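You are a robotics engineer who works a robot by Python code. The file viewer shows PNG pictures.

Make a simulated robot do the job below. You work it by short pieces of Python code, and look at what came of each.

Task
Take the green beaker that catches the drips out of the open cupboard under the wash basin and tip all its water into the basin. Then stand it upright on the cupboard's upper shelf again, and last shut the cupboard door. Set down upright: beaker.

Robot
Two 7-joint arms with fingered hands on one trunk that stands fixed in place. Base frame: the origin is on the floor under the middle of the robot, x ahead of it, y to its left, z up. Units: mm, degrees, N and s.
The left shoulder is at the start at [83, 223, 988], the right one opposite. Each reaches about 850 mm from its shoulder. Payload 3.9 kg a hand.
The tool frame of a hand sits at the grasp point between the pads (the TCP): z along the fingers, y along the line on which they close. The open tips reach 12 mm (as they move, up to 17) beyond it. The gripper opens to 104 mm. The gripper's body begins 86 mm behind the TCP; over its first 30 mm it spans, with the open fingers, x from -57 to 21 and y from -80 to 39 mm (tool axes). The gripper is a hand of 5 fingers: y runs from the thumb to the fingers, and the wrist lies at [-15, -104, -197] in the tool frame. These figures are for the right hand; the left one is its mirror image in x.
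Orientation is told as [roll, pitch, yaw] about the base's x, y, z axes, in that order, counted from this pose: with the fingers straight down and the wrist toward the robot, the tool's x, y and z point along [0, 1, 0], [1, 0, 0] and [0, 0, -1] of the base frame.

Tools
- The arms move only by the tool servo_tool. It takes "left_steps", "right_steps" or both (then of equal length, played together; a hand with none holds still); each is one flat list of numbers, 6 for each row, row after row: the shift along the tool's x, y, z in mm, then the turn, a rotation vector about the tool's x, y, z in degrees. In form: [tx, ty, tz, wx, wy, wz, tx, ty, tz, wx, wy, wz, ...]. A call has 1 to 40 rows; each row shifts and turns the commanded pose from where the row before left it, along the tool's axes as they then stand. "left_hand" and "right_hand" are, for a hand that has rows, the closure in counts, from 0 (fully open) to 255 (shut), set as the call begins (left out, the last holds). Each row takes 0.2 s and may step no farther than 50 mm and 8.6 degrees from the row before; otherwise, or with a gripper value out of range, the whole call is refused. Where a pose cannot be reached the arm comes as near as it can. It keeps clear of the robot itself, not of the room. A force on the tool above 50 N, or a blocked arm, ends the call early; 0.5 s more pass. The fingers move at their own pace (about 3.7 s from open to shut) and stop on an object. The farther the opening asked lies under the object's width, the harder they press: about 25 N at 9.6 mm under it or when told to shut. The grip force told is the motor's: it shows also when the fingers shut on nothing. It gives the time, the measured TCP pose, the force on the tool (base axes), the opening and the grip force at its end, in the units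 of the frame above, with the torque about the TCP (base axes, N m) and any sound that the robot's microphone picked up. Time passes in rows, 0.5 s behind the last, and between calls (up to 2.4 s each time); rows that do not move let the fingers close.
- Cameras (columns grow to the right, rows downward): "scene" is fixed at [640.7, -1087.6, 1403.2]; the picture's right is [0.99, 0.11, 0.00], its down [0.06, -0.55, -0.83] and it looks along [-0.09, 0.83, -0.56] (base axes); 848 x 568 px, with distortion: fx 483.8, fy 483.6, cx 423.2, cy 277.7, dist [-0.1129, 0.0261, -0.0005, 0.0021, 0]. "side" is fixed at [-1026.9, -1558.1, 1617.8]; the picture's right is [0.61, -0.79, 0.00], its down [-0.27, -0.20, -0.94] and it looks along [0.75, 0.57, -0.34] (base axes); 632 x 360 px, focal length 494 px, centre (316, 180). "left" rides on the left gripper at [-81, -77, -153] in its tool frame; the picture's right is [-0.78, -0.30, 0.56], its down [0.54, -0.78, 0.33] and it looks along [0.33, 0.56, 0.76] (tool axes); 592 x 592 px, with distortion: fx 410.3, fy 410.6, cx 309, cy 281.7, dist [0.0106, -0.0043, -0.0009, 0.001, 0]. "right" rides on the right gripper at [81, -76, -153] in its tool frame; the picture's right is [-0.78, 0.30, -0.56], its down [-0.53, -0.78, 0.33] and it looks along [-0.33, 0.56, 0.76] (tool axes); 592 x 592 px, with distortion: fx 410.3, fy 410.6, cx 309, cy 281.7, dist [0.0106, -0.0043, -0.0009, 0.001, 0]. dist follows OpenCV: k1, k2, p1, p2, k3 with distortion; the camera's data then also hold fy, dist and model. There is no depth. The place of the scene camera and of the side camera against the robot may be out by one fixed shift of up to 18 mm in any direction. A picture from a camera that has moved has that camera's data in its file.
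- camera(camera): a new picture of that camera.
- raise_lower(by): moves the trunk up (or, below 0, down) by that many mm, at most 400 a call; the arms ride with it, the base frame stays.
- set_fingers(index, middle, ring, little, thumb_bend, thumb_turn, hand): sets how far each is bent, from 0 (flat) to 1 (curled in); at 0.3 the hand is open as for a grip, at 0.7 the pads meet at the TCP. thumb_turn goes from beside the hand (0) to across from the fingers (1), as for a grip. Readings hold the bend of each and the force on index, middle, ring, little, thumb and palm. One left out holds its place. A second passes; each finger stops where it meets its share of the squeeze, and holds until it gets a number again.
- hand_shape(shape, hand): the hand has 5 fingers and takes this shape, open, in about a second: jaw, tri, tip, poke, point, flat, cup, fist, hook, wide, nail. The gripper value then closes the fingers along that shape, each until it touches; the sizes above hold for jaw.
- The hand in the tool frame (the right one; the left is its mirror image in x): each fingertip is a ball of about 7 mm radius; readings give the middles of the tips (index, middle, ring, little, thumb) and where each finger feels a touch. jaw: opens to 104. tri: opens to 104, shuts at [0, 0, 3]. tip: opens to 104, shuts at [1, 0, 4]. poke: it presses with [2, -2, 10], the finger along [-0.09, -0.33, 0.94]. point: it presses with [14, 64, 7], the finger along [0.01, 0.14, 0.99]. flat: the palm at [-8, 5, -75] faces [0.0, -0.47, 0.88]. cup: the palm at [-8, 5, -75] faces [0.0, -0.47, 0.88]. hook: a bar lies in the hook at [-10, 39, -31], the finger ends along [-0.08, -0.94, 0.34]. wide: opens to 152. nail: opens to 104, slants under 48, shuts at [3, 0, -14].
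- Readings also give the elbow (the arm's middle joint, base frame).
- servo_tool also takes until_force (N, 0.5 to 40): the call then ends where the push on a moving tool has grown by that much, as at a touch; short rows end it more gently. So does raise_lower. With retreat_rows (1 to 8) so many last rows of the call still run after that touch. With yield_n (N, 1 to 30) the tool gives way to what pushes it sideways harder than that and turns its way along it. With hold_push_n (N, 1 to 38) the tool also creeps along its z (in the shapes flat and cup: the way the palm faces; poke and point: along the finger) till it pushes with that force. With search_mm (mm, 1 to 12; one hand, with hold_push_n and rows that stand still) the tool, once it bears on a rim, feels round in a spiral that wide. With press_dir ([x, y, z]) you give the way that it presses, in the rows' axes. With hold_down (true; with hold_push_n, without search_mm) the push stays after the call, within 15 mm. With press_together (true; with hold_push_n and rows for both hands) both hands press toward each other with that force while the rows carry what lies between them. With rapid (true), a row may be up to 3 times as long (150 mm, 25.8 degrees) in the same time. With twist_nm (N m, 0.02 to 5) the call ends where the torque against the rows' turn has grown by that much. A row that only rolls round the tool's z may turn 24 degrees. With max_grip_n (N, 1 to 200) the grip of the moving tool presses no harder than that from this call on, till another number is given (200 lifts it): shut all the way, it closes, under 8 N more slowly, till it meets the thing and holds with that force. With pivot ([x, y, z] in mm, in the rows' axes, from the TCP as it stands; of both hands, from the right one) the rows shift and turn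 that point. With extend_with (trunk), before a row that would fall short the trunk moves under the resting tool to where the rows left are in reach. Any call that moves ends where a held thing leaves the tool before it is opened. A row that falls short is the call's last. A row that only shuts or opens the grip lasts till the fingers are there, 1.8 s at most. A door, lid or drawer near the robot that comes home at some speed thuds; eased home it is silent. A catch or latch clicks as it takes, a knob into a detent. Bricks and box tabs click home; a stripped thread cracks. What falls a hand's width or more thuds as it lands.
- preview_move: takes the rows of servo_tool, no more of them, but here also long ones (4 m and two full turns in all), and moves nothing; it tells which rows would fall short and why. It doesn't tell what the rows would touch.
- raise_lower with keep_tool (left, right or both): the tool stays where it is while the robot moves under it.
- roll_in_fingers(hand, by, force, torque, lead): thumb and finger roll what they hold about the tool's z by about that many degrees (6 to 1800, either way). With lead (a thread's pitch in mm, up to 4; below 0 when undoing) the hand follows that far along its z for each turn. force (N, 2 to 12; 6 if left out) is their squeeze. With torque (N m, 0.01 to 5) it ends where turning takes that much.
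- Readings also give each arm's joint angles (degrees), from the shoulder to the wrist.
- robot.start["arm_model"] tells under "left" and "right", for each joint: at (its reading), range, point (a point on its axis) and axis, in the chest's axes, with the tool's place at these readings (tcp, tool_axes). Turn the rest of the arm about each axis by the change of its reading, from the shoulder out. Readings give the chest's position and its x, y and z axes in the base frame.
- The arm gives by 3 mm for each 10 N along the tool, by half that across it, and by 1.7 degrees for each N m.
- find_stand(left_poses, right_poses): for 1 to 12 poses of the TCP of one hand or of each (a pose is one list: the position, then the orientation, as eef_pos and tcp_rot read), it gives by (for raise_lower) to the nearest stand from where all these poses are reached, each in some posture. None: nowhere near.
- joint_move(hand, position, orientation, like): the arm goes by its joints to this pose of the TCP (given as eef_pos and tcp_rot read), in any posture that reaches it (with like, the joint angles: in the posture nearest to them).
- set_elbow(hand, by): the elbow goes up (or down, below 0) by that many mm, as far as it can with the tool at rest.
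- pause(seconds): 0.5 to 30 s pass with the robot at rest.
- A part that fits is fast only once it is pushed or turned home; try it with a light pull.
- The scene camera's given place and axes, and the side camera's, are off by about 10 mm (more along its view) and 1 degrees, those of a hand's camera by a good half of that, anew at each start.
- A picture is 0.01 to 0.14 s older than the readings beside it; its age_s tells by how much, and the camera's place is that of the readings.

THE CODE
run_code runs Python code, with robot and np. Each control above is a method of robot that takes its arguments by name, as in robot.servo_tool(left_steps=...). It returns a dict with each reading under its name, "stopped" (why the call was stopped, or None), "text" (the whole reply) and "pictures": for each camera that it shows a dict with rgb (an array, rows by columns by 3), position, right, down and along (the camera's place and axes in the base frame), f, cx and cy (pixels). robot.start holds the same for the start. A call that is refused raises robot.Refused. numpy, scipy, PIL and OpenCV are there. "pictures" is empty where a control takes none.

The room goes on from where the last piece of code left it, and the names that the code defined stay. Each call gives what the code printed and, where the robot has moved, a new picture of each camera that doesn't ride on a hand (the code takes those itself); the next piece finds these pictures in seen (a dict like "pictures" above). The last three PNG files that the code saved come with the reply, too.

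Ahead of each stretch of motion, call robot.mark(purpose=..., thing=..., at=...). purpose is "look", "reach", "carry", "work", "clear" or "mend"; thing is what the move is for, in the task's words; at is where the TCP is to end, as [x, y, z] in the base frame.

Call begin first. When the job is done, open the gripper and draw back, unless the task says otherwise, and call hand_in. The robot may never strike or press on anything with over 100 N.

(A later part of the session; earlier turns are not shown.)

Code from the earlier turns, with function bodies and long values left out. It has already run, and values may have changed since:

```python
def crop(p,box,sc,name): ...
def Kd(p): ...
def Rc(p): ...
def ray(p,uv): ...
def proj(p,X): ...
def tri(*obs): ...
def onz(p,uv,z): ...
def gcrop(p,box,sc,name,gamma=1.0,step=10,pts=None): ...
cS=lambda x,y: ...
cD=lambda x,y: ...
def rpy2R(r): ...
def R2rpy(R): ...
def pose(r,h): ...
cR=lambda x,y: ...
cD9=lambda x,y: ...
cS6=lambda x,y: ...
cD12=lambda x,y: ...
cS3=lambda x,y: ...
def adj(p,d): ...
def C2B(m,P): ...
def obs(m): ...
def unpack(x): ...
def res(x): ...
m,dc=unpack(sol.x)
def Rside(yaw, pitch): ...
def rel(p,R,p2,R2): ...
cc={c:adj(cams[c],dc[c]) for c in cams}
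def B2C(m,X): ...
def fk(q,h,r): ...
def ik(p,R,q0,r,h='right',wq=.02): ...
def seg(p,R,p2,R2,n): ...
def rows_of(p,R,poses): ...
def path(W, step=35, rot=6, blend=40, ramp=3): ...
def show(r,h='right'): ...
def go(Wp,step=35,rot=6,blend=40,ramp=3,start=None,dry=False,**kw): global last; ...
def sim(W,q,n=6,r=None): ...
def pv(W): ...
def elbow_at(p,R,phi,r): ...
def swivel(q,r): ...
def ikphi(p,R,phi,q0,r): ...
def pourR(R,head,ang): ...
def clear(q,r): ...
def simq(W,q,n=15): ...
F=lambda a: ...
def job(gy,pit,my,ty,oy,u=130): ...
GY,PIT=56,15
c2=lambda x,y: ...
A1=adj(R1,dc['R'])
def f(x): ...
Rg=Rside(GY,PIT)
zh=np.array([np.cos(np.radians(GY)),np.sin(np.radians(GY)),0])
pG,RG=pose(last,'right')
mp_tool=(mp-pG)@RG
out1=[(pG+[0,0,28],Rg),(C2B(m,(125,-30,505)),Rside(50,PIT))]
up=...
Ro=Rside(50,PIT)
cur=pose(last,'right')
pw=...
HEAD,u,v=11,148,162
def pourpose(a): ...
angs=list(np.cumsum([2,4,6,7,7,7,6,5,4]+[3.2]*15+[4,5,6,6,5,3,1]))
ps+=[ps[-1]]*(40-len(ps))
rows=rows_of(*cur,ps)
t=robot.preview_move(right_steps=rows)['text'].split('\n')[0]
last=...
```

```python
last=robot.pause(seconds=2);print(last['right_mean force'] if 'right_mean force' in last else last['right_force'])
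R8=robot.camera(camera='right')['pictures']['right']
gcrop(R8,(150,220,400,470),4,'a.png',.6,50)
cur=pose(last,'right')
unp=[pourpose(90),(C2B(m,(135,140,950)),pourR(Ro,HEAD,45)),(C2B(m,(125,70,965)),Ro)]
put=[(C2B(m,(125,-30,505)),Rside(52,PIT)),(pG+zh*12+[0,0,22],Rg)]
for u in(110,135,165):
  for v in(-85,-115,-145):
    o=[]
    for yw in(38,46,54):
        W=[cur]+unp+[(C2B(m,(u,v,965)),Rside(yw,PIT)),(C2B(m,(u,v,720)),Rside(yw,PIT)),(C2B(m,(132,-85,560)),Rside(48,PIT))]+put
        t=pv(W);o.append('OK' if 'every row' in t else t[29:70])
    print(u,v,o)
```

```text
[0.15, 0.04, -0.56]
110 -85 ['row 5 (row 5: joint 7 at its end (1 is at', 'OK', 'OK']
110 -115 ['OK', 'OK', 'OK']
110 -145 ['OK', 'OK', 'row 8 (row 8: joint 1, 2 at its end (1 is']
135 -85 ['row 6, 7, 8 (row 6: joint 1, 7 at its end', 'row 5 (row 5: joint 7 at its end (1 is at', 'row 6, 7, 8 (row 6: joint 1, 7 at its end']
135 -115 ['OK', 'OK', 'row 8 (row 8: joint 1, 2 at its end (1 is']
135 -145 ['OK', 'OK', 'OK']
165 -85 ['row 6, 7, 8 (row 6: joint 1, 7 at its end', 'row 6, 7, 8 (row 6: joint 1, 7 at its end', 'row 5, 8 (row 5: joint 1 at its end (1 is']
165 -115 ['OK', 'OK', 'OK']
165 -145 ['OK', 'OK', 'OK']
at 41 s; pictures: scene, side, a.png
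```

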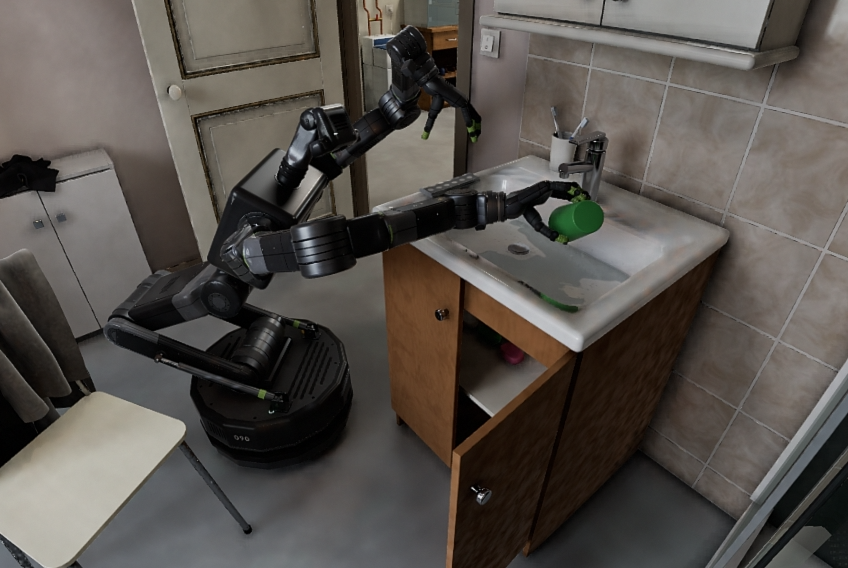

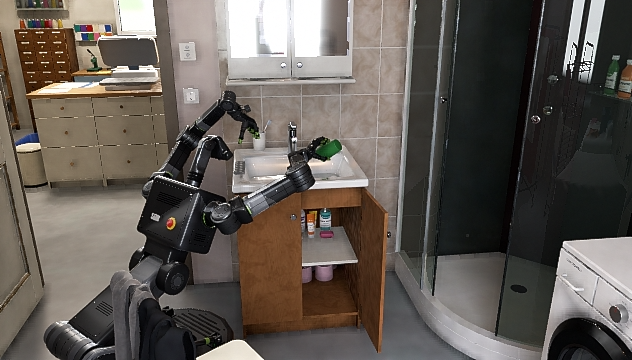

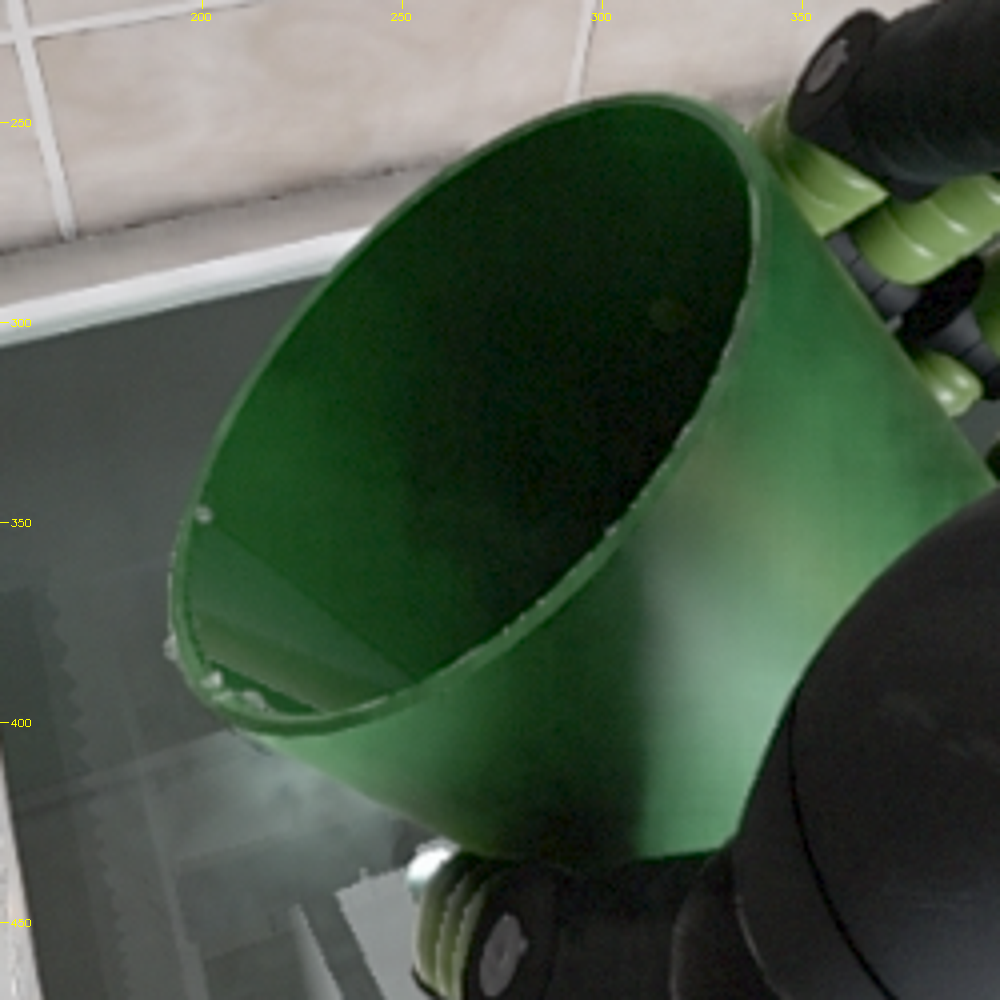

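```python
PL=pG+zh*12
def try_(Wp,tail,**kw):
    ps=path([cur]+Wp,**kw);rows=rows_of(*cur,ps+tail)
    return len(ps),robot.preview_move(right_steps=rows)['text'].split('\n')[0][:110]
opts=[]
for u,v,yw in[(145,-125,44),(135,-115,44),(150,-135,44),(160,-125,44),(145,-125,48)]:
    Wp=unp+[(C2B(m,(u,v,965)),Rside(yw,PIT)),(C2B(m,(u,v,720)),Rside(yw,PIT)),(C2B(m,(132,-85,550)),Rside(48,PIT)),put[0]]
    n,t=try_(Wp,put[1:],step=42,rot=7.5,blend=45,ramp=2);print(u,v,yw,n,t)
    if 'every row' in t:opts.append(Wp)
if opts:
    robot.mark(purpose='carry',thing='green beaker',at=F(PL))
    r=go(opts[0],step=42,rot=7.5,blend=45,ramp=2)
    R9=robot.camera(camera='right')['pictures']['right']
    p,R=pose(last,'right')
    gcrop(adj(R9,dc['R']),(0,0,592,592),2,'a.png',.7,50,p+mp_tool@R.T)
    print(pv([(p,R)]+put[1:]+[(PL,Rg)]))
```

```text
145 -125 44 35 every row is in reach
135 -115 44 34 every row is in reach
150 -135 44 35 every row is in reach
160 -125 44 35 every row is in reach
145 -125 48 35 every row is in reach
35 rows; every row is in reach
t 49.0 stopped None | cup frame [127.7 -28.4 504.9]
  right_eef_pos [689.6, -328.6, 504.9]
  right_tcp_rot [75.4, -0.1, -38.3]
  right_force [0.0, -0.3, -0.8]
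  right_torque [0.01, 0.01, -0.01]
  right_gripper_width 62.3
  right_grip_force 15.1
  right_shape jaw
  right_bend [0.44, 0.45, 0.45, 0.5, 0.48, 0.99]
  right_finger forces [8.4, 4.7, 1.9, 0.0, 14.6, 0.0]
  right_fingertips [[5.9, 40.6, 4.0], [-10.6, 39.7, 3.5], [-27.9, 38.8, 0.5], [-43.0, 36.1, -11.6], [0.9, -37.6, 3.6]]
  right_touch [[5.7, 35.8, 2.4], [-11.7, 34.6, 4.2], [-26.6, 34.1, -0.6], None, [0.0, -33.6, 1.5]]
  right_joint angles [37.2, 49.7, -22.8, 88.0, -12.4, 0.6, 142.7]
  right_elbow [196.9, -468.4, 616.6]
  right joints allow a turn about the tool's z of [50.0, -90.0]
  trunk travel left (down, up) [-3.0, 388.0]
  chest position [119.0, -1.5, 849.0]
  chest axes [[0.8626, 0.0007, -0.5058], [0.0, 1.0, 0.0014], [0.5058, -0.0012, 0.8626]]
every row is in reach
at 49 s; pictures: scene, side, a.png
```

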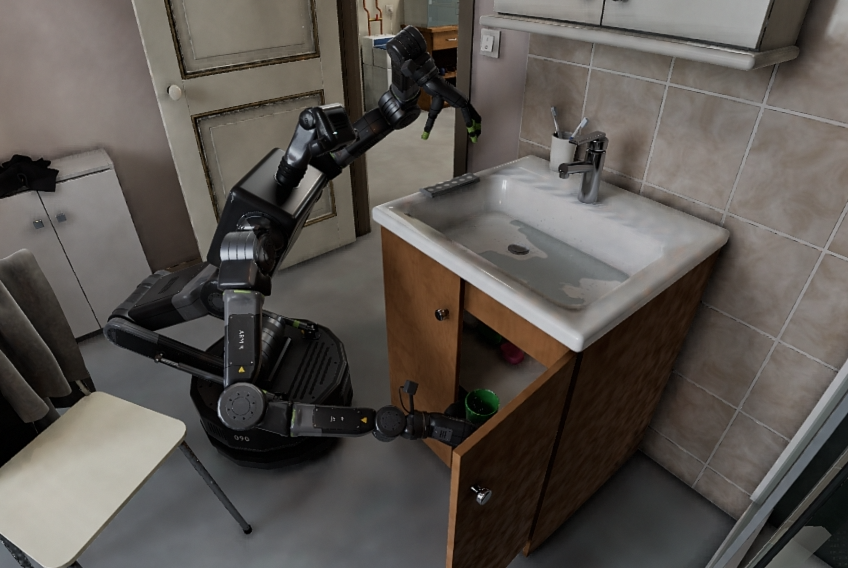

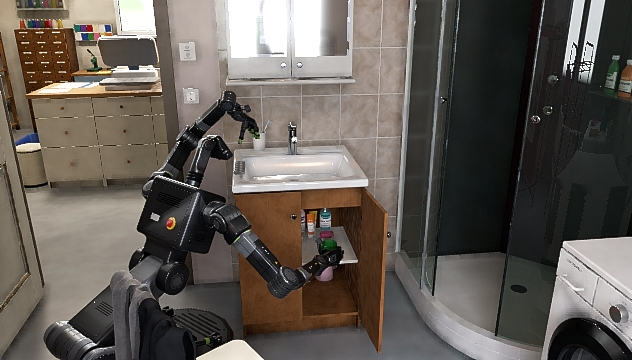

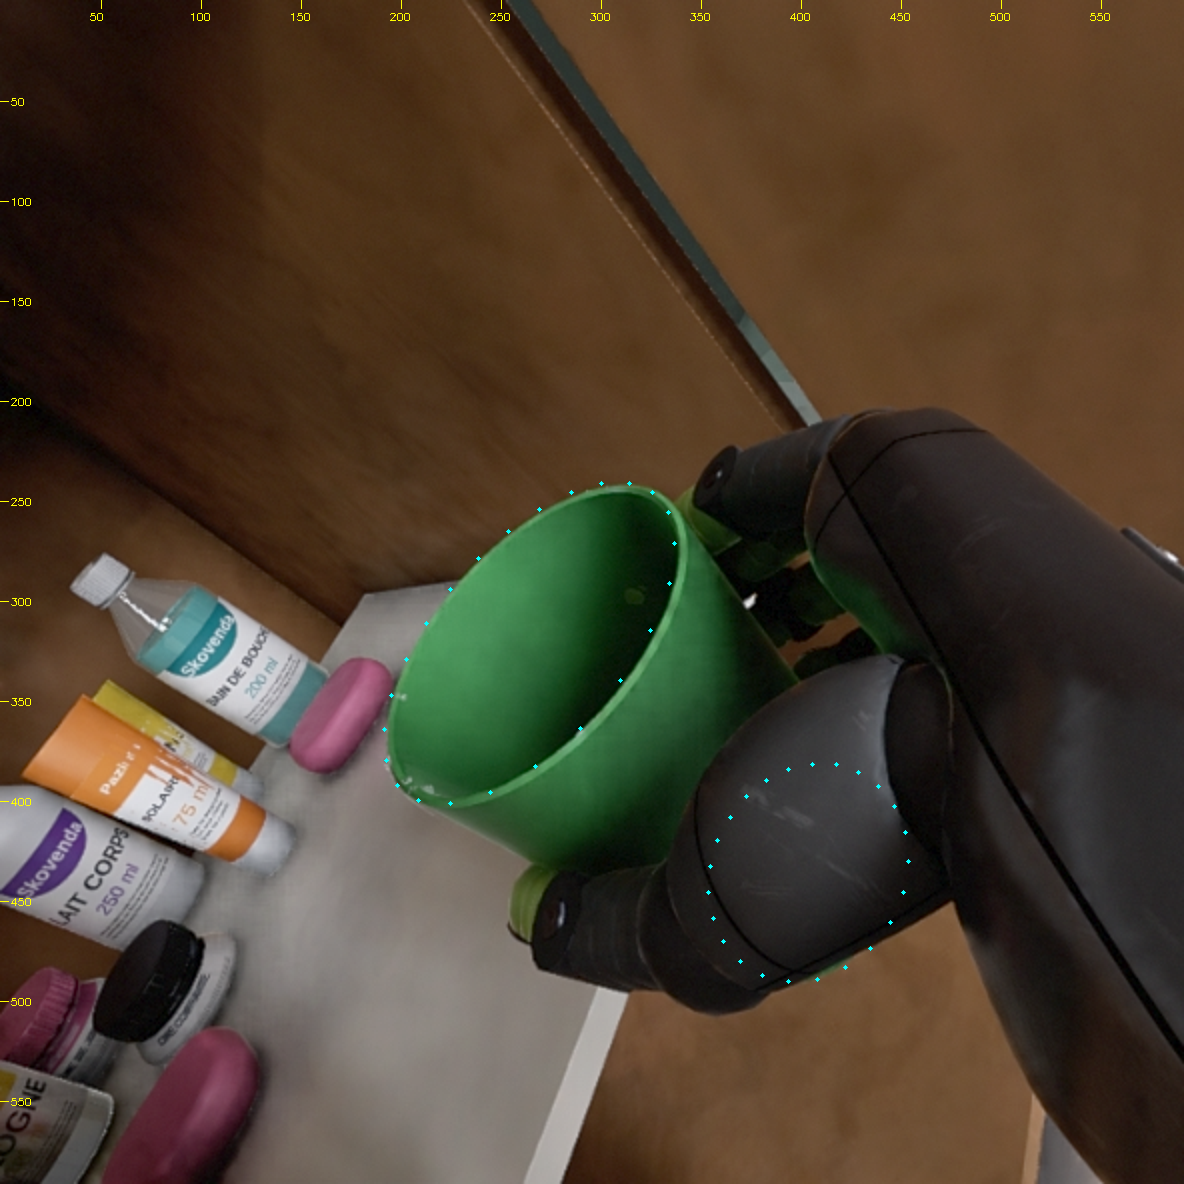

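```python
r=go([(PL+[0,0,24],Rg),(PL+[0,0,9],Rg)],step=25,blend=12,ramp=2)
if r and r['stopped'] is None:
    p,R=pose(last,'right')
    rows=rows_of(p,R,[(p-[0,0,1.5*i],R) for i in range(1,11)])
    last=robot.servo_tool(right_steps=rows,until_force=2.5);show(last)
```

```text
9 rows; every row is in reach
t 51.3 stopped None | cup frame [105.5 114.7 471.5]
  right_eef_pos [775.8, -212.3, 471.5]
  right_tcp_rot [74.9, -0.3, -33.7]
  right_force [1.0, 0.6, -0.9]
  right_torque [0.05, -0.01, 0.02]
  right_gripper_width 62.3
  right_grip_force 14.7
  right_shape jaw
  right_bend [0.44, 0.45, 0.45, 0.5, 0.48, 1.0]
  right_finger forces [8.3, 4.6, 2.0, 0.0, 14.6, 0.0]
  right_fingertips [[5.9, 40.6, 4.0], [-10.6, 39.7, 3.5], [-27.0, 38.8, 0.1], [-43.0, 36.1, -11.6], [0.9, -37.6, 3.6]]
  right_touch [[5.9, 36.5, 2.6], [-11.1, 34.8, 4.6], [-26.9, 33.9, 0.4], None, [-0.3, -34.1, 2.2]]
  right_joint angles [58.0, 33.1, -38.9, 69.0, -12.9, 0.6, 136.3]
  right_elbow [292.8, -392.9, 589.2]
  right joints allow a turn about the tool's z of [50.0, -50.0]
  trunk travel left (down, up) [-3.0, 388.0]
  chest position [119.5, -1.1, 848.9]
  chest axes [[0.8624, 0.0005, -0.5063], [0.0, 1.0, 0.0009], [0.5063, -0.0008, 0.8624]]
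t 53.5 stopped stopped in row 9 (right hand): the force on the tool changed by as much as was asked; the commanded pose now lies on the row's line, as far along as the tool got | cup frame [105.8 113.3 462.4]
  right_eef_pos [775.0, -213.5, 462.4]
  right_tcp_rot [74.8, -0.3, -33.8]
  right_force [0.5, 0.6, 0.7]
  right_torque [-0.01, 0.01, -0.01]
  right_gripper_width 62.0
  right_grip_force 14.5
  right_shape jaw
  right_bend [0.44, 0.45, 0.45, 0.5, 0.48, 0.99]
  right_finger forces [8.2, 4.7, 1.9, 0.0, 14.4, 0.1]
  right_fingertips [[5.9, 40.6, 4.0], [-10.6, 39.7, 3.5], [-27.0, 38.8, 0.1], [-43.0, 36.1, -11.6], [0.2, -38.4, 3.1]]
  right_touch [[5.7, 36.4, 3.2], [-10.3, 34.6, 4.6], [-26.7, 34.1, 0.0], None, [1.1, -33.6, 2.4]]
  right_joint angles [57.4, 32.0, -37.9, 67.5, -13.2, 1.8, 135.3]
  right_elbow [296.5, -386.2, 585.3]
  right joints allow a turn about the tool's z of [50.0, -50.0]
  trunk travel left (down, up) [-4.0, 388.0]
  chest position [119.4, -1.0, 848.9]
  chest axes [[0.8624, 0.0004, -0.5063], [0.0, 1.0, 0.0008], [0.5063, -0.0007, 0.8624]]
  stopped in row 9 (right hand) the force on the tool changed by as much as was asked; the commanded pose now lies on the row's line, as far along as the tool got
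at 54 s; pictures: scene, side
```

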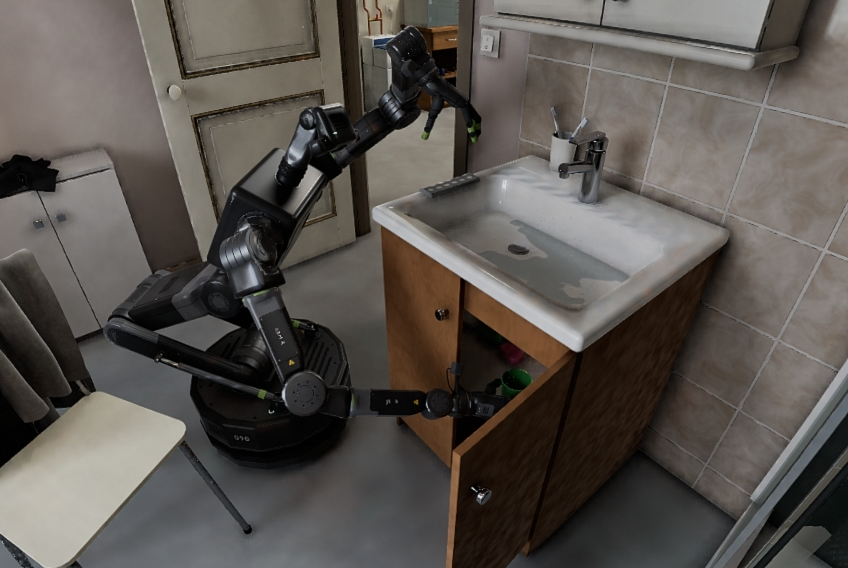

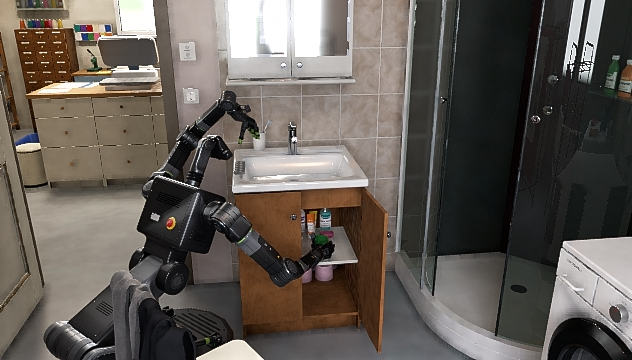

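```python
p,R=pose(last,'right');mp_placed=p+mp_tool@R.T
back=p-zh*185+[0,0,35]
robot.mark(purpose='clear',thing='green beaker',at=F(back))
last=robot.servo_tool(right_steps=[0.]*6,right_hand=0);print(last['right_gripper_width'],last['right_finger forces'],last['stopped'])
if last['right_gripper_width']>95:
    r=go([(p-zh*75+[0,0,5],Rg),(back,Rg)],step=28,blend=20,ramp=2)
R10=robot.camera(camera='right')['pictures']['right']
gcrop(adj(R10,dc['R']),(0,0,592,592),2,'a.png',.7,50,mp_placed)
```

```text
98.5 [0.1, 0.0, 0.1, 0.0, 0.1, 0.1] None
9 rows; every row is in reach
t 57.3 stopped None | cup frame [142.2 -67.5 497.2]
  right_eef_pos [671.9, -366.4, 497.2]
  right_tcp_rot [75.0, 0.2, -33.8]
  right_force [-0.4, -0.4, 0.4]
  right_torque [0.0, -0.03, -0.02]
  right_gripper_width 98.8
  right_grip_force 0.1
  right_shape jaw
  right_bend [0.3, 0.3, 0.3, 0.33, 0.34, 0.97]
  right_finger forces [0.0, 0.0, 0.0, 0.1, 0.0, 0.1]
  right_fingertips [[5.9, 57.4, 2.8], [-10.6, 58.5, 4.3], [-27.3, 59.4, 0.8], [-41.5, 55.2, -17.7], [0.7, -58.4, 2.1]]
  right_joint angles [37.2, 55.6, -25.2, 81.9, -3.0, 12.3, 137.7]
  right_elbow [192.0, -487.7, 645.8]
  right joints allow a turn about the tool's z of [20.0, -70.0]
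  trunk travel left (down, up) [-4.0, 388.0]
  chest position [119.0, -1.6, 849.0]
  chest axes [[0.8627, 0.0008, -0.5058], [0.0, 1.0, 0.0016], [0.5058, -0.0013, 0.8627]]
at 57 s; pictures: scene, side, a.png
```

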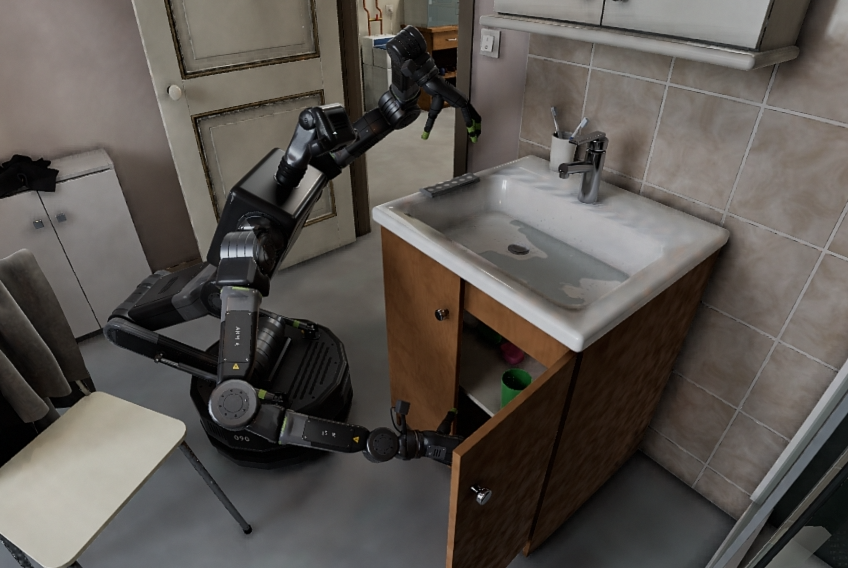

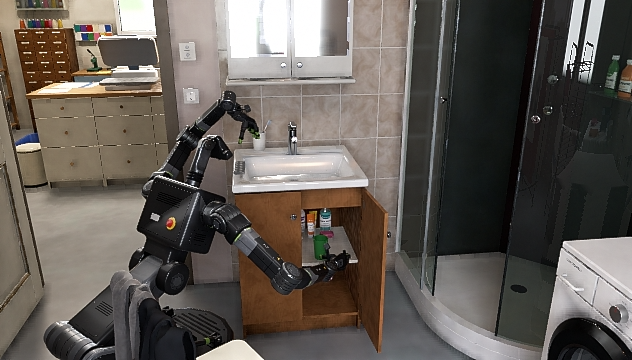

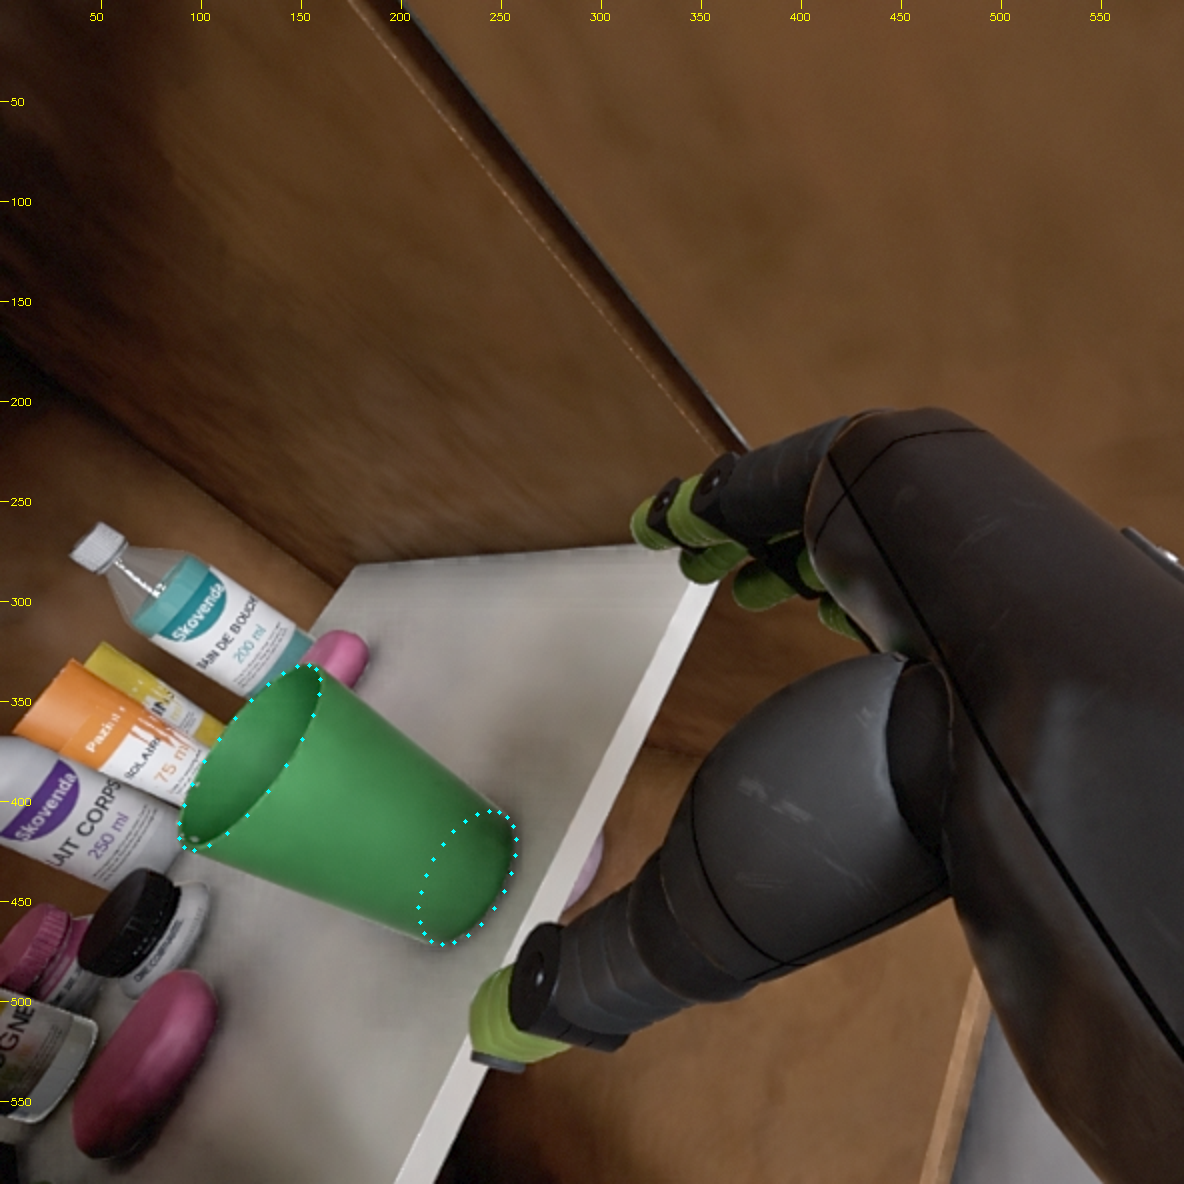

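```python
A0=cc['R']
for n,c,uv,z in[('inner hinge low',A0,cR(470,598),m['zb']),('inner hinge low',A1,c2(465,492),m['zb']),('inner tip low',A1,c2(538,708),m['zb']),('inner tip low',A0,cR(612,961),m['zb']),
  ('outer top',A0,cR(975,180),m['zt']+3),('outer top',A0,cR(1238,769),m['zt']+3),('outer top',A1,c2(860,232),m['zt']+3),('outer top',A1,c2(914,405),m['zt']+3),('inner top',A1,c2(840,232),m['zt']+3),
  ('outer top S',cc['S'],cS(866,452),m['zt']),('outer top S',cc['S'],cS(405,866),m['zt'])]:
    print(n,B2C(m,onz(c,uv,z)))
H=np.array([302.,0]);ZD=590;TIP=np.array([-3,58,4.])
def doorpose(th,psi,off=0,rad=265,pit=10):
    t=np.radians(th);d=np.array([-np.cos(t),-np.sin(t)]);n=np.array([np.sin(t),-np.cos(t)])
    c=H+d*rad+n*(7+off);R=Rside(psi,pit)
    return C2B(m,(c[0],c[1],ZD))-R@TIP,R
def tippose(u,v,z,psi,pit=10):
    R=Rside(psi,pit);return C2B(m,(u,v,z))-R@TIP,R
cur=pose(last,'right')
appr=[tippose(265,-330,570,42),tippose(310,-350,585,40),tippose(362,-340,ZD,42),doorpose(95.5,48,22)]
sw=[doorpose(th,np.interp(th,[0,60,95.5],[60,56,48])) for th in(95.5,80,60,40,20,0)]
print(pv([cur]+appr+sw));sim([cur]+appr+sw,np.array(last['right_joint angles']),1)
```

```text
inner hinge low [291.2  -0.4  98. ]
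inner hinge low [290.2   2.8  98. ]
inner tip low [ 315.1 -296.    98. ]
inner tip low [ 316.5 -298.    98. ]
outer top [302.5 -12.5 799.5]
outer top [ 328.1 -298.7  799.5]
outer top [301.2  -9.7 799.5]
outer top [ 307.3 -113.5  799.5]
inner top [285.3  -9.6 799.5]
outer top S [301.8   1.  796.5]
outer top S [ 329.8 -296.4  796.5]
every row is in reach
[ 206.9 -330.7  573.6] [-12.1  62.7  26.2  77.8   5.7  31.5 143.8] 0.0 elb [-173.2 -603.   712.8] wr [  93.4 -522.6  593.1]

[ 251.9 -348.7  588.6] [ -4.7  68.   20.3  67.6   7.1  34.8 146.9] 0.0 elb [-143.4 -588.6  723.9] wr [ 131.8 -536.5  608.1]

[ 303.9 -340.7  593.6] [ 28.7  69.6  -5.5  47.6  -3.   44.4 155.3] 0.0 elb [ -95.4 -540.2  713.7] wr [ 190.4 -532.6  613.1]

[ 298.6 -267.8  593.6] [ 41.8  66.8 -14.9  49.5 -10.5  43.1 158.7] 0.0 elb [ -80.3 -514.5  703. ] wr [ 205.8 -470.4  613.1]

[ 276.7 -269.9  593.6] [ 29.3  68.9  -7.1  58.3  -5.2  39.  155.8] 0.0 elb [ -96.  -538.2  709.3] wr [ 183.9 -472.6  613.1]

[ 205.7 -272.5  593.6] [ -0.6  67.5  17.2  76.3  -2.1  35.2 151.9] 0.0 elb [-140.  -583.2  717.3] wr [ 125.4 -480.4  613.1]

[ 119.4 -247.8  593.6] [-16.9  60.9  29.6  94.9  -5.6  29.5 150.7] 0.0 elb [-187.2 -611.4  714.9] wr [  55.7 -461.4  613.1]

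[  47.7 -191.8  593.6] [-18.3  56.3  26.7 111.5  -7.9  16.8 147.8] 0.0 elb [-211.4 -616.4  701.3] wr [ -11.  -406.8  613.1]

[  -0.1 -114.6  593.6] [ -5.7  55.9  11.  120.6 -10.3   2.  145.2] 0.0 elb [-194.  -593.   672.3] wr [ -53.7 -330.9  613.1]

[-18.  -25.7 593.6] [ 19.9  54.9 -13.9 120.   -9.8 -11.  142.2] 0.0 elb [-147.3 -534.3  637.6] wr [ -66.7 -243.2  613.1]
at 57 s; pictures: scene, side
```

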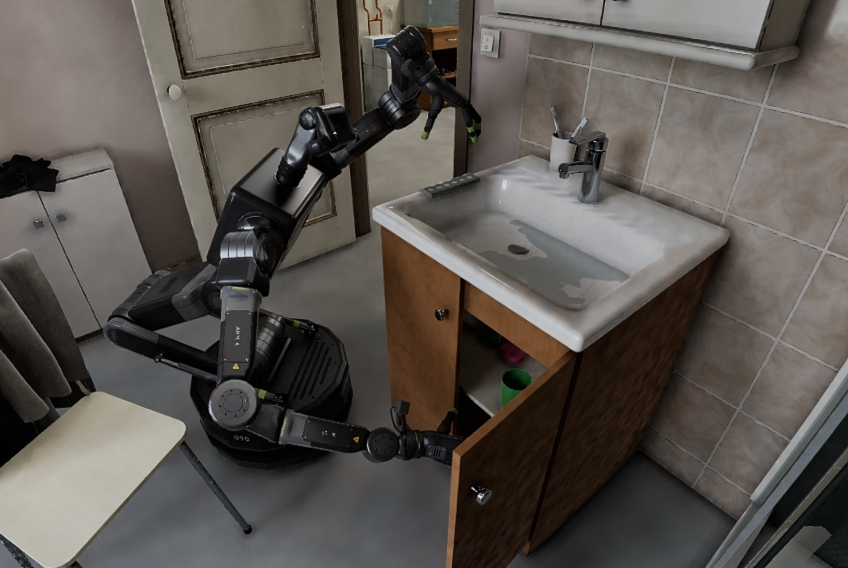

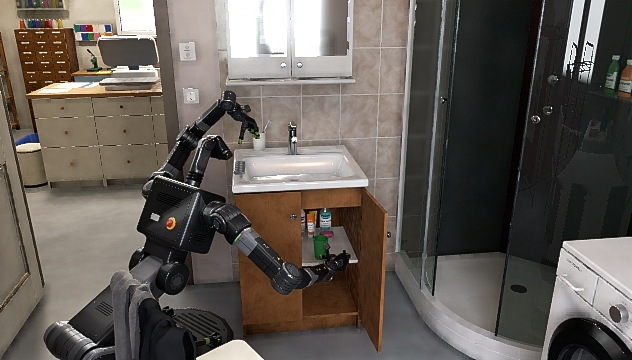

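```python
TIP=np.array([-3,49,4.5])
appr=[tippose(258,-322,570,42),tippose(305,-345,585,40),tippose(362,-338,ZD,42),doorpose(95.3,46,20)]
def doordist(P):
    c=B2C(m,P)[:2]-H;t=np.radians(95.3);a=c@[-np.cos(t),-np.sin(t)];b=c@[np.sin(t),-np.cos(t)]
    return np.hypot(max(0,a-301,-a),max(0,b,-18-b))
ps=path([cur]+appr,step=35,blend=25,ramp=2)
print([round(min(doordist(p+R@t) for t in[TIP,[0,58,-15],[0,52,-35],[-43,48,-15],[0,-49,3]])-8) for p,R in ps])
robot.mark(purpose='reach',thing='cupboard door',at=F(appr[-1][0]))
r=go(appr,step=35,blend=25,ramp=2,right_hand=50)
R11=robot.camera(camera='right')['pictures']['right']
gcrop(adj(R11,dc['R']),(0,0,592,592),2,'a.png',.7,50,C2B(m,[(u,-298,z) for u in(313,330) for z in np.linspace(400,750,15)]))
```

```text
[78, 75, 70, 65, 60, 55, 51, 46, 44, 34, 34, 33, 20, 16, 16]
15 rows; every row is in reach
t 60.8 stopped None | cup frame [ 304.7 -265.3  594.7]
  right_eef_pos [645.4, -621.0, 594.7]
  right_tcp_rot [80.2, 0.0, -43.9]
  right_force [0.1, -0.4, 0.0]
  right_torque [0.02, -0.04, 0.04]
  right_gripper_width 85.9
  right_grip_force 0.1
  right_shape jaw
  right_bend [0.37, 0.38, 0.37, 0.41, 0.37, 0.98]
  right_finger forces [0.1, 0.1, 0.0, 0.0, 0.1, 0.0]
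  right_fingertips [[6.0, 48.7, 3.1], [-10.7, 48.8, 4.4], [-28.1, 50.3, 1.0], [-42.4, 45.7, -13.7], [0.3, -49.3, 3.3]]
  right_joint angles [41.7, 68.6, -18.1, 51.6, -4.4, 39.8, 156.0]
  right_elbow [192.9, -525.2, 713.9]
  right joints allow a turn about the tool's z of [10.0, -30.0]
  trunk travel left (down, up) [-4.0, 388.0]
  chest position [120.4, -2.2, 849.3]
  chest axes [[0.8622, 0.0011, -0.5065], [0.0, 1.0, 0.0023], [0.5065, -0.002, 0.8622]]
at 61 s; pictures: scene, side, a.png
```

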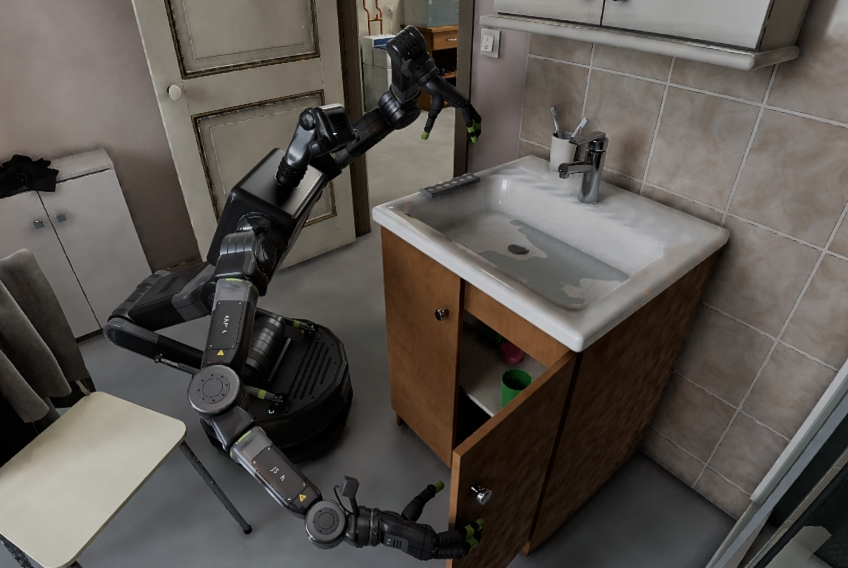

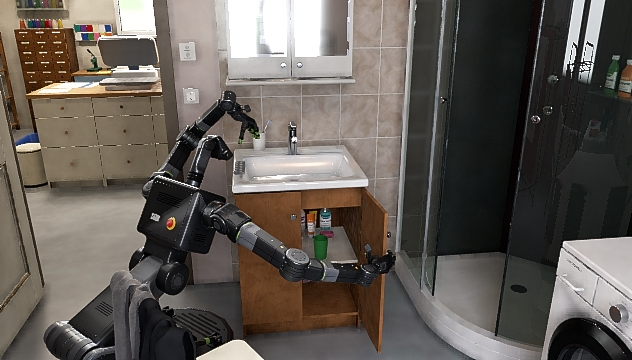

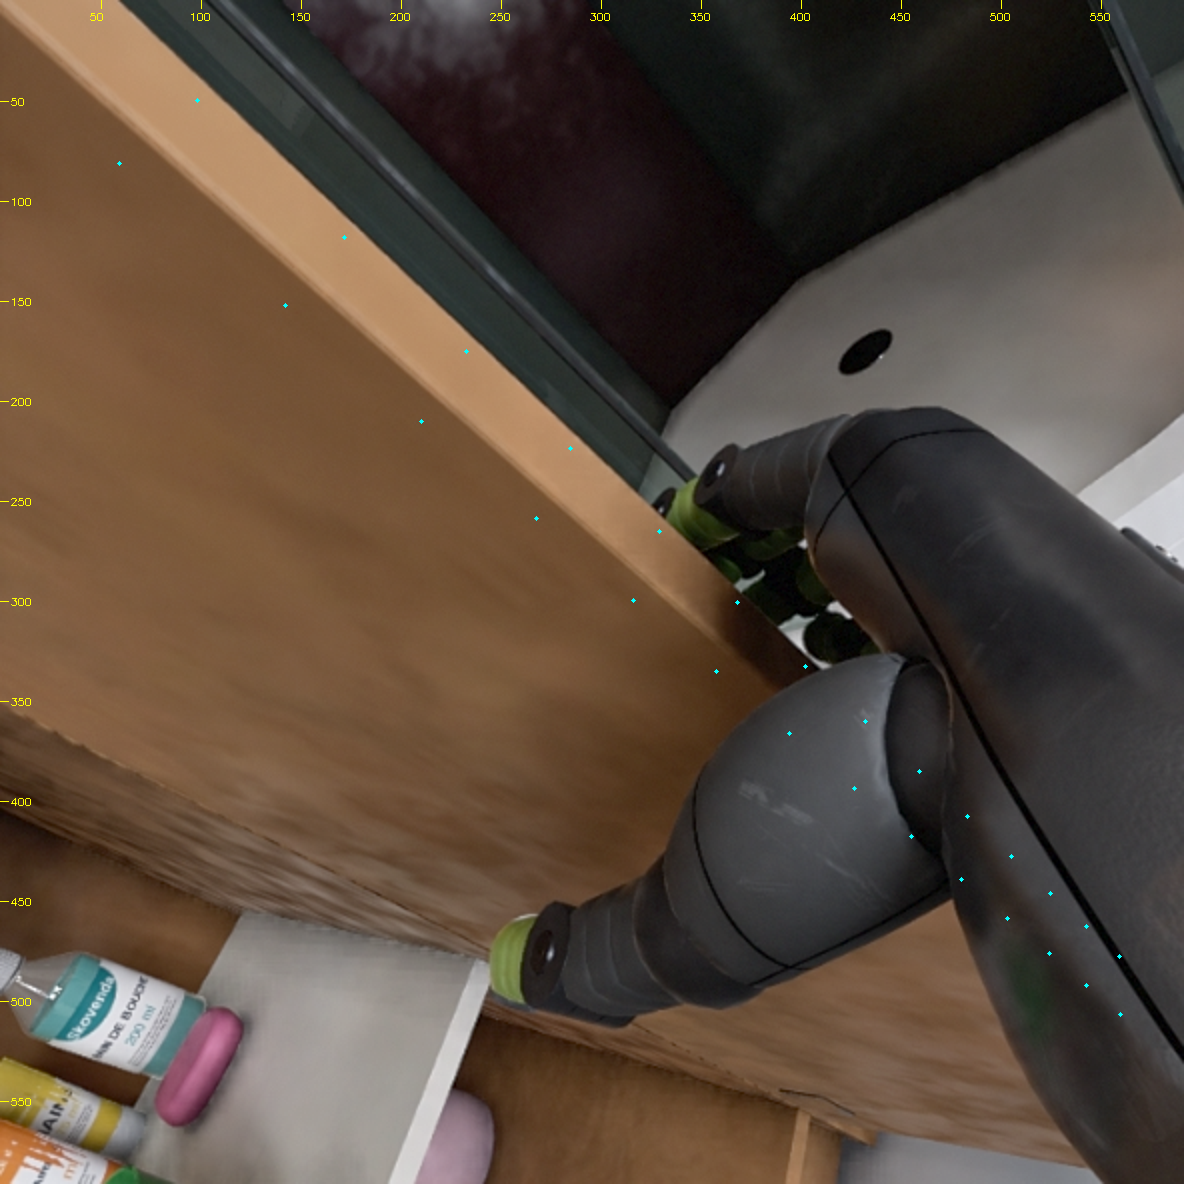

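```python
cur=pose(last,'right')
psi=lambda th:np.interp(th,[0,60,99.6],[60,56,46])
d=np.array([1,1.3,1.3,1.3,1.6,2,2.6,3.2]+[3.6]*16+[3.2,2.8,2.4,2,1.6,1.2,.7])
ths=99.6-np.cumsum(d);print(ths[-1])
ps=[doorpose(th,psi(th)) for th in ths];rows=rows_of(*cur,ps)
t=robot.preview_move(right_steps=rows)['text'].split('\n')[0];print(t)
if 'every row' in t:
    robot.mark(purpose='work',thing='shut the cupboard door',at=F(doorpose(0,60)[0]))
    last=robot.servo_tool(right_steps=rows);show(last)
    R12=robot.camera(camera='right')['pictures']['right']
    gcrop(R12,(0,0,592,592),2,'a.png',.7,50)
```

```text
13.799999999999983
every row is in reach
t 67.3 stopped None | cup frame [  0.5 -85.6 592.6]
  right_eef_pos [559.5, -278.3, 592.6]
  right_tcp_rot [79.7, 0.3, -31.2]
  right_force [-0.3, -0.1, -0.7]
  right_torque [0.02, -0.04, 0.02]
  right_gripper_width 85.8
  right_grip_force 0.0
  right_shape jaw
  right_bend [0.38, 0.38, 0.37, 0.38, 0.37, 0.98]
  right_finger forces [0.1, 0.0, 0.0, 0.0, 0.0, 0.1]
  right_fingertips [[6.0, 48.7, 3.1], [-10.7, 48.8, 4.4], [-28.1, 50.3, 1.0], [-43.1, 50.1, -14.7], [0.3, -49.3, 3.3]]
  right_joint angles [2.8, 56.3, 3.3, 120.4, 3.5, -2.6, 130.9]
  right_elbow [86.4, -497.7, 659.0]
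  right joints allow a turn about the tool's z of [70.0, -360.0]
  trunk travel left (down, up) [-4.0, 388.0]
  chest position [118.5, -2.6, 850.8]
  chest axes [[0.863, 0.0007, -0.5052], [0.0, 1.0, 0.0014], [0.5052, -0.0012, 0.863]]
at 67 s; pictures: scene, side, a.png
```

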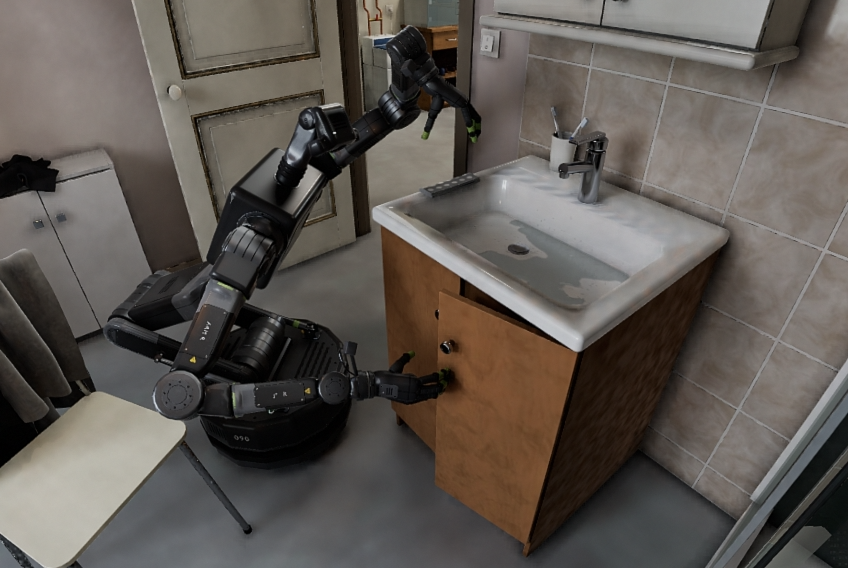

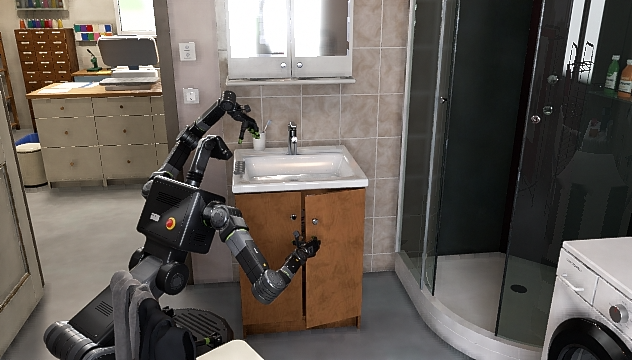

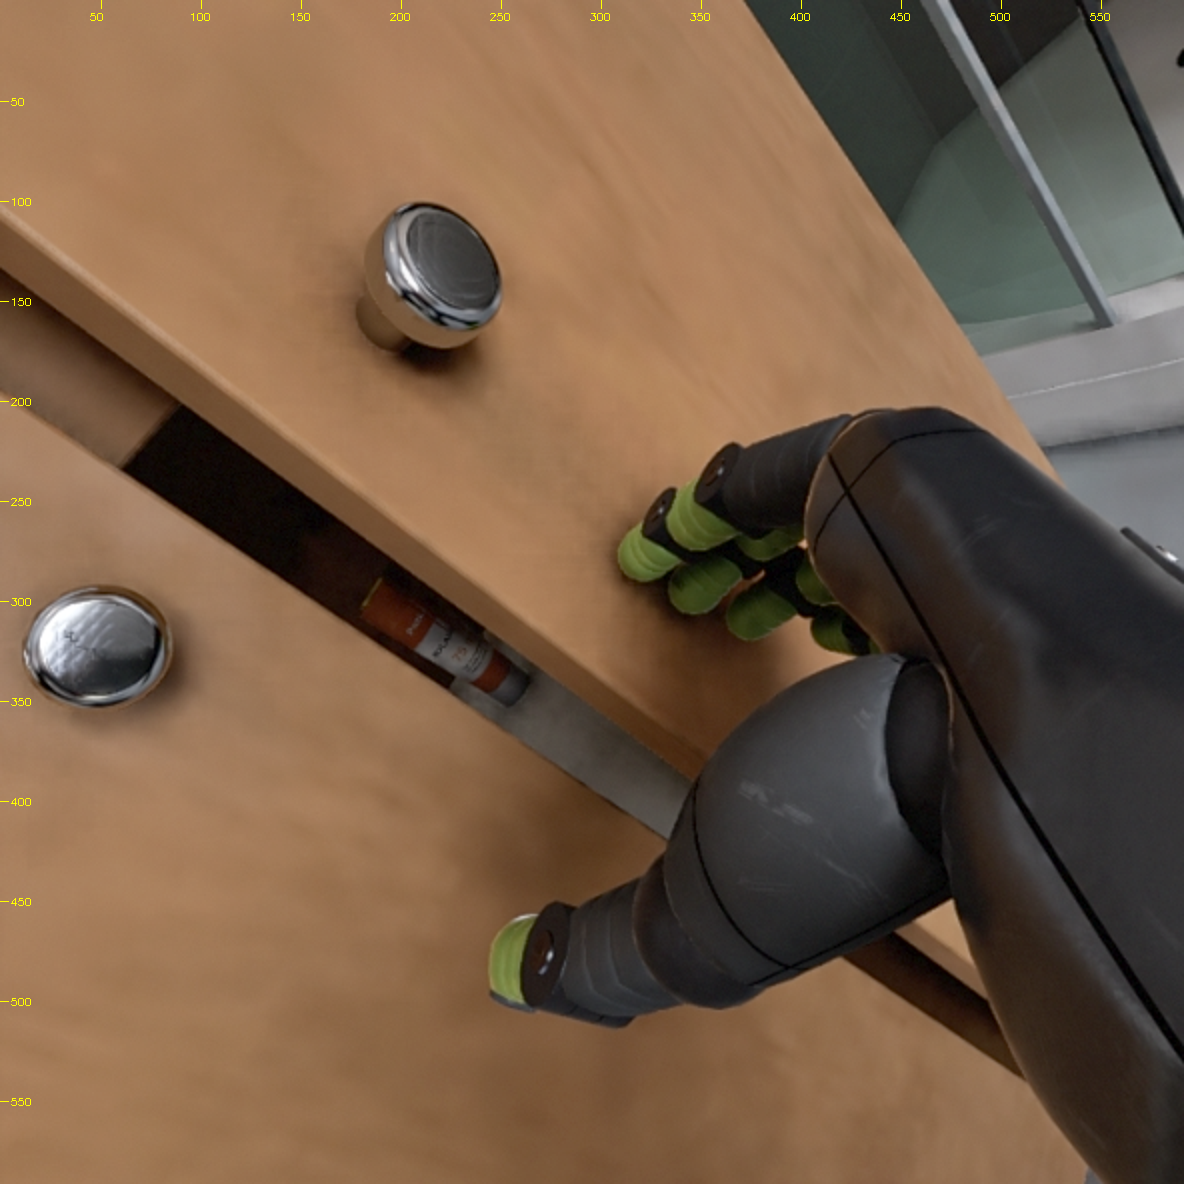

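```python
cur=pose(last,'right')
ths=np.r_[np.arange(13,2.9,-1),np.arange(2.4,-3,-.5)]
rows=rows_of(*cur,[doorpose(th,psi(th)) for th in ths])
t=robot.preview_move(right_steps=rows)['text'].split('\n')[0];print(t)
if 'every row' in t:
    last=robot.servo_tool(right_steps=rows,until_force=6);show(last)
    p,R=pose(last,'right');print(B2C(m,p+np.array(last['right_fingertips'])@R.T))
    R13=robot.camera(camera='right')['pictures']['right']
    gcrop(R13,(0,0,592,592),2,'a.png',.7,50)
```

```text
every row is in reach
t 71.5 stopped stopped in row 18 (right hand): the force on the tool changed by as much as was asked; the commanded pose now lies on the row's line, as far along as the tool got | cup frame [ -9.1 -26.5 593.6]
  right_eef_pos [594.8, -229.9, 593.6]
  right_tcp_rot [80.0, -0.5, -29.8]
  right_force [-1.1, -0.9, -0.1]
  right_torque [-0.02, 0.02, -0.03]
  right_gripper_width 85.7
  right_grip_force 0.0
  right_shape jaw
  right_bend [0.38, 0.38, 0.37, 0.38, 0.37, 0.98]
  right_finger forces [0.9, 0.0, 0.1, 0.0, 0.0, 0.1]
  right_fingertips [[6.0, 48.5, 3.8], [-10.7, 48.8, 4.4], [-28.1, 50.3, 1.0], [-43.1, 50.1, -14.7], [0.3, -49.3, 3.3]]
  right_touch [[10.2, 52.6, 10.6], None, None, None, None]
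  right_joint angles [20.1, 53.6, -12.4, 118.6, -0.5, -9.6, 131.9]
  right_elbow [133.4, -485.0, 632.7]
  right joints allow a turn about the tool's z of [180.0, -360.0]
  trunk travel left (down, up) [-4.0, 387.0]
  chest position [117.7, -0.6, 851.4]
  chest axes [[0.8636, 0.0008, -0.5041], [-0.0001, 1.0, 0.0014], [0.5041, -0.0011, 0.8636]]
  heard click
  stopped in row 18 (right hand) the force on the tool changed by as much as was asked; the commanded pose now lies on the row's line, as far along as the tool got
[[ 36.3  -8.9 599.3]
 [ 37.3 -11.  582.7]
 [ 40.6 -16.7 566.2]
 [ 45.4 -34.1 554.1]
 [-57.5 -36.5 592.9]]
at 71 s; pictures: scene, side, a.png
```

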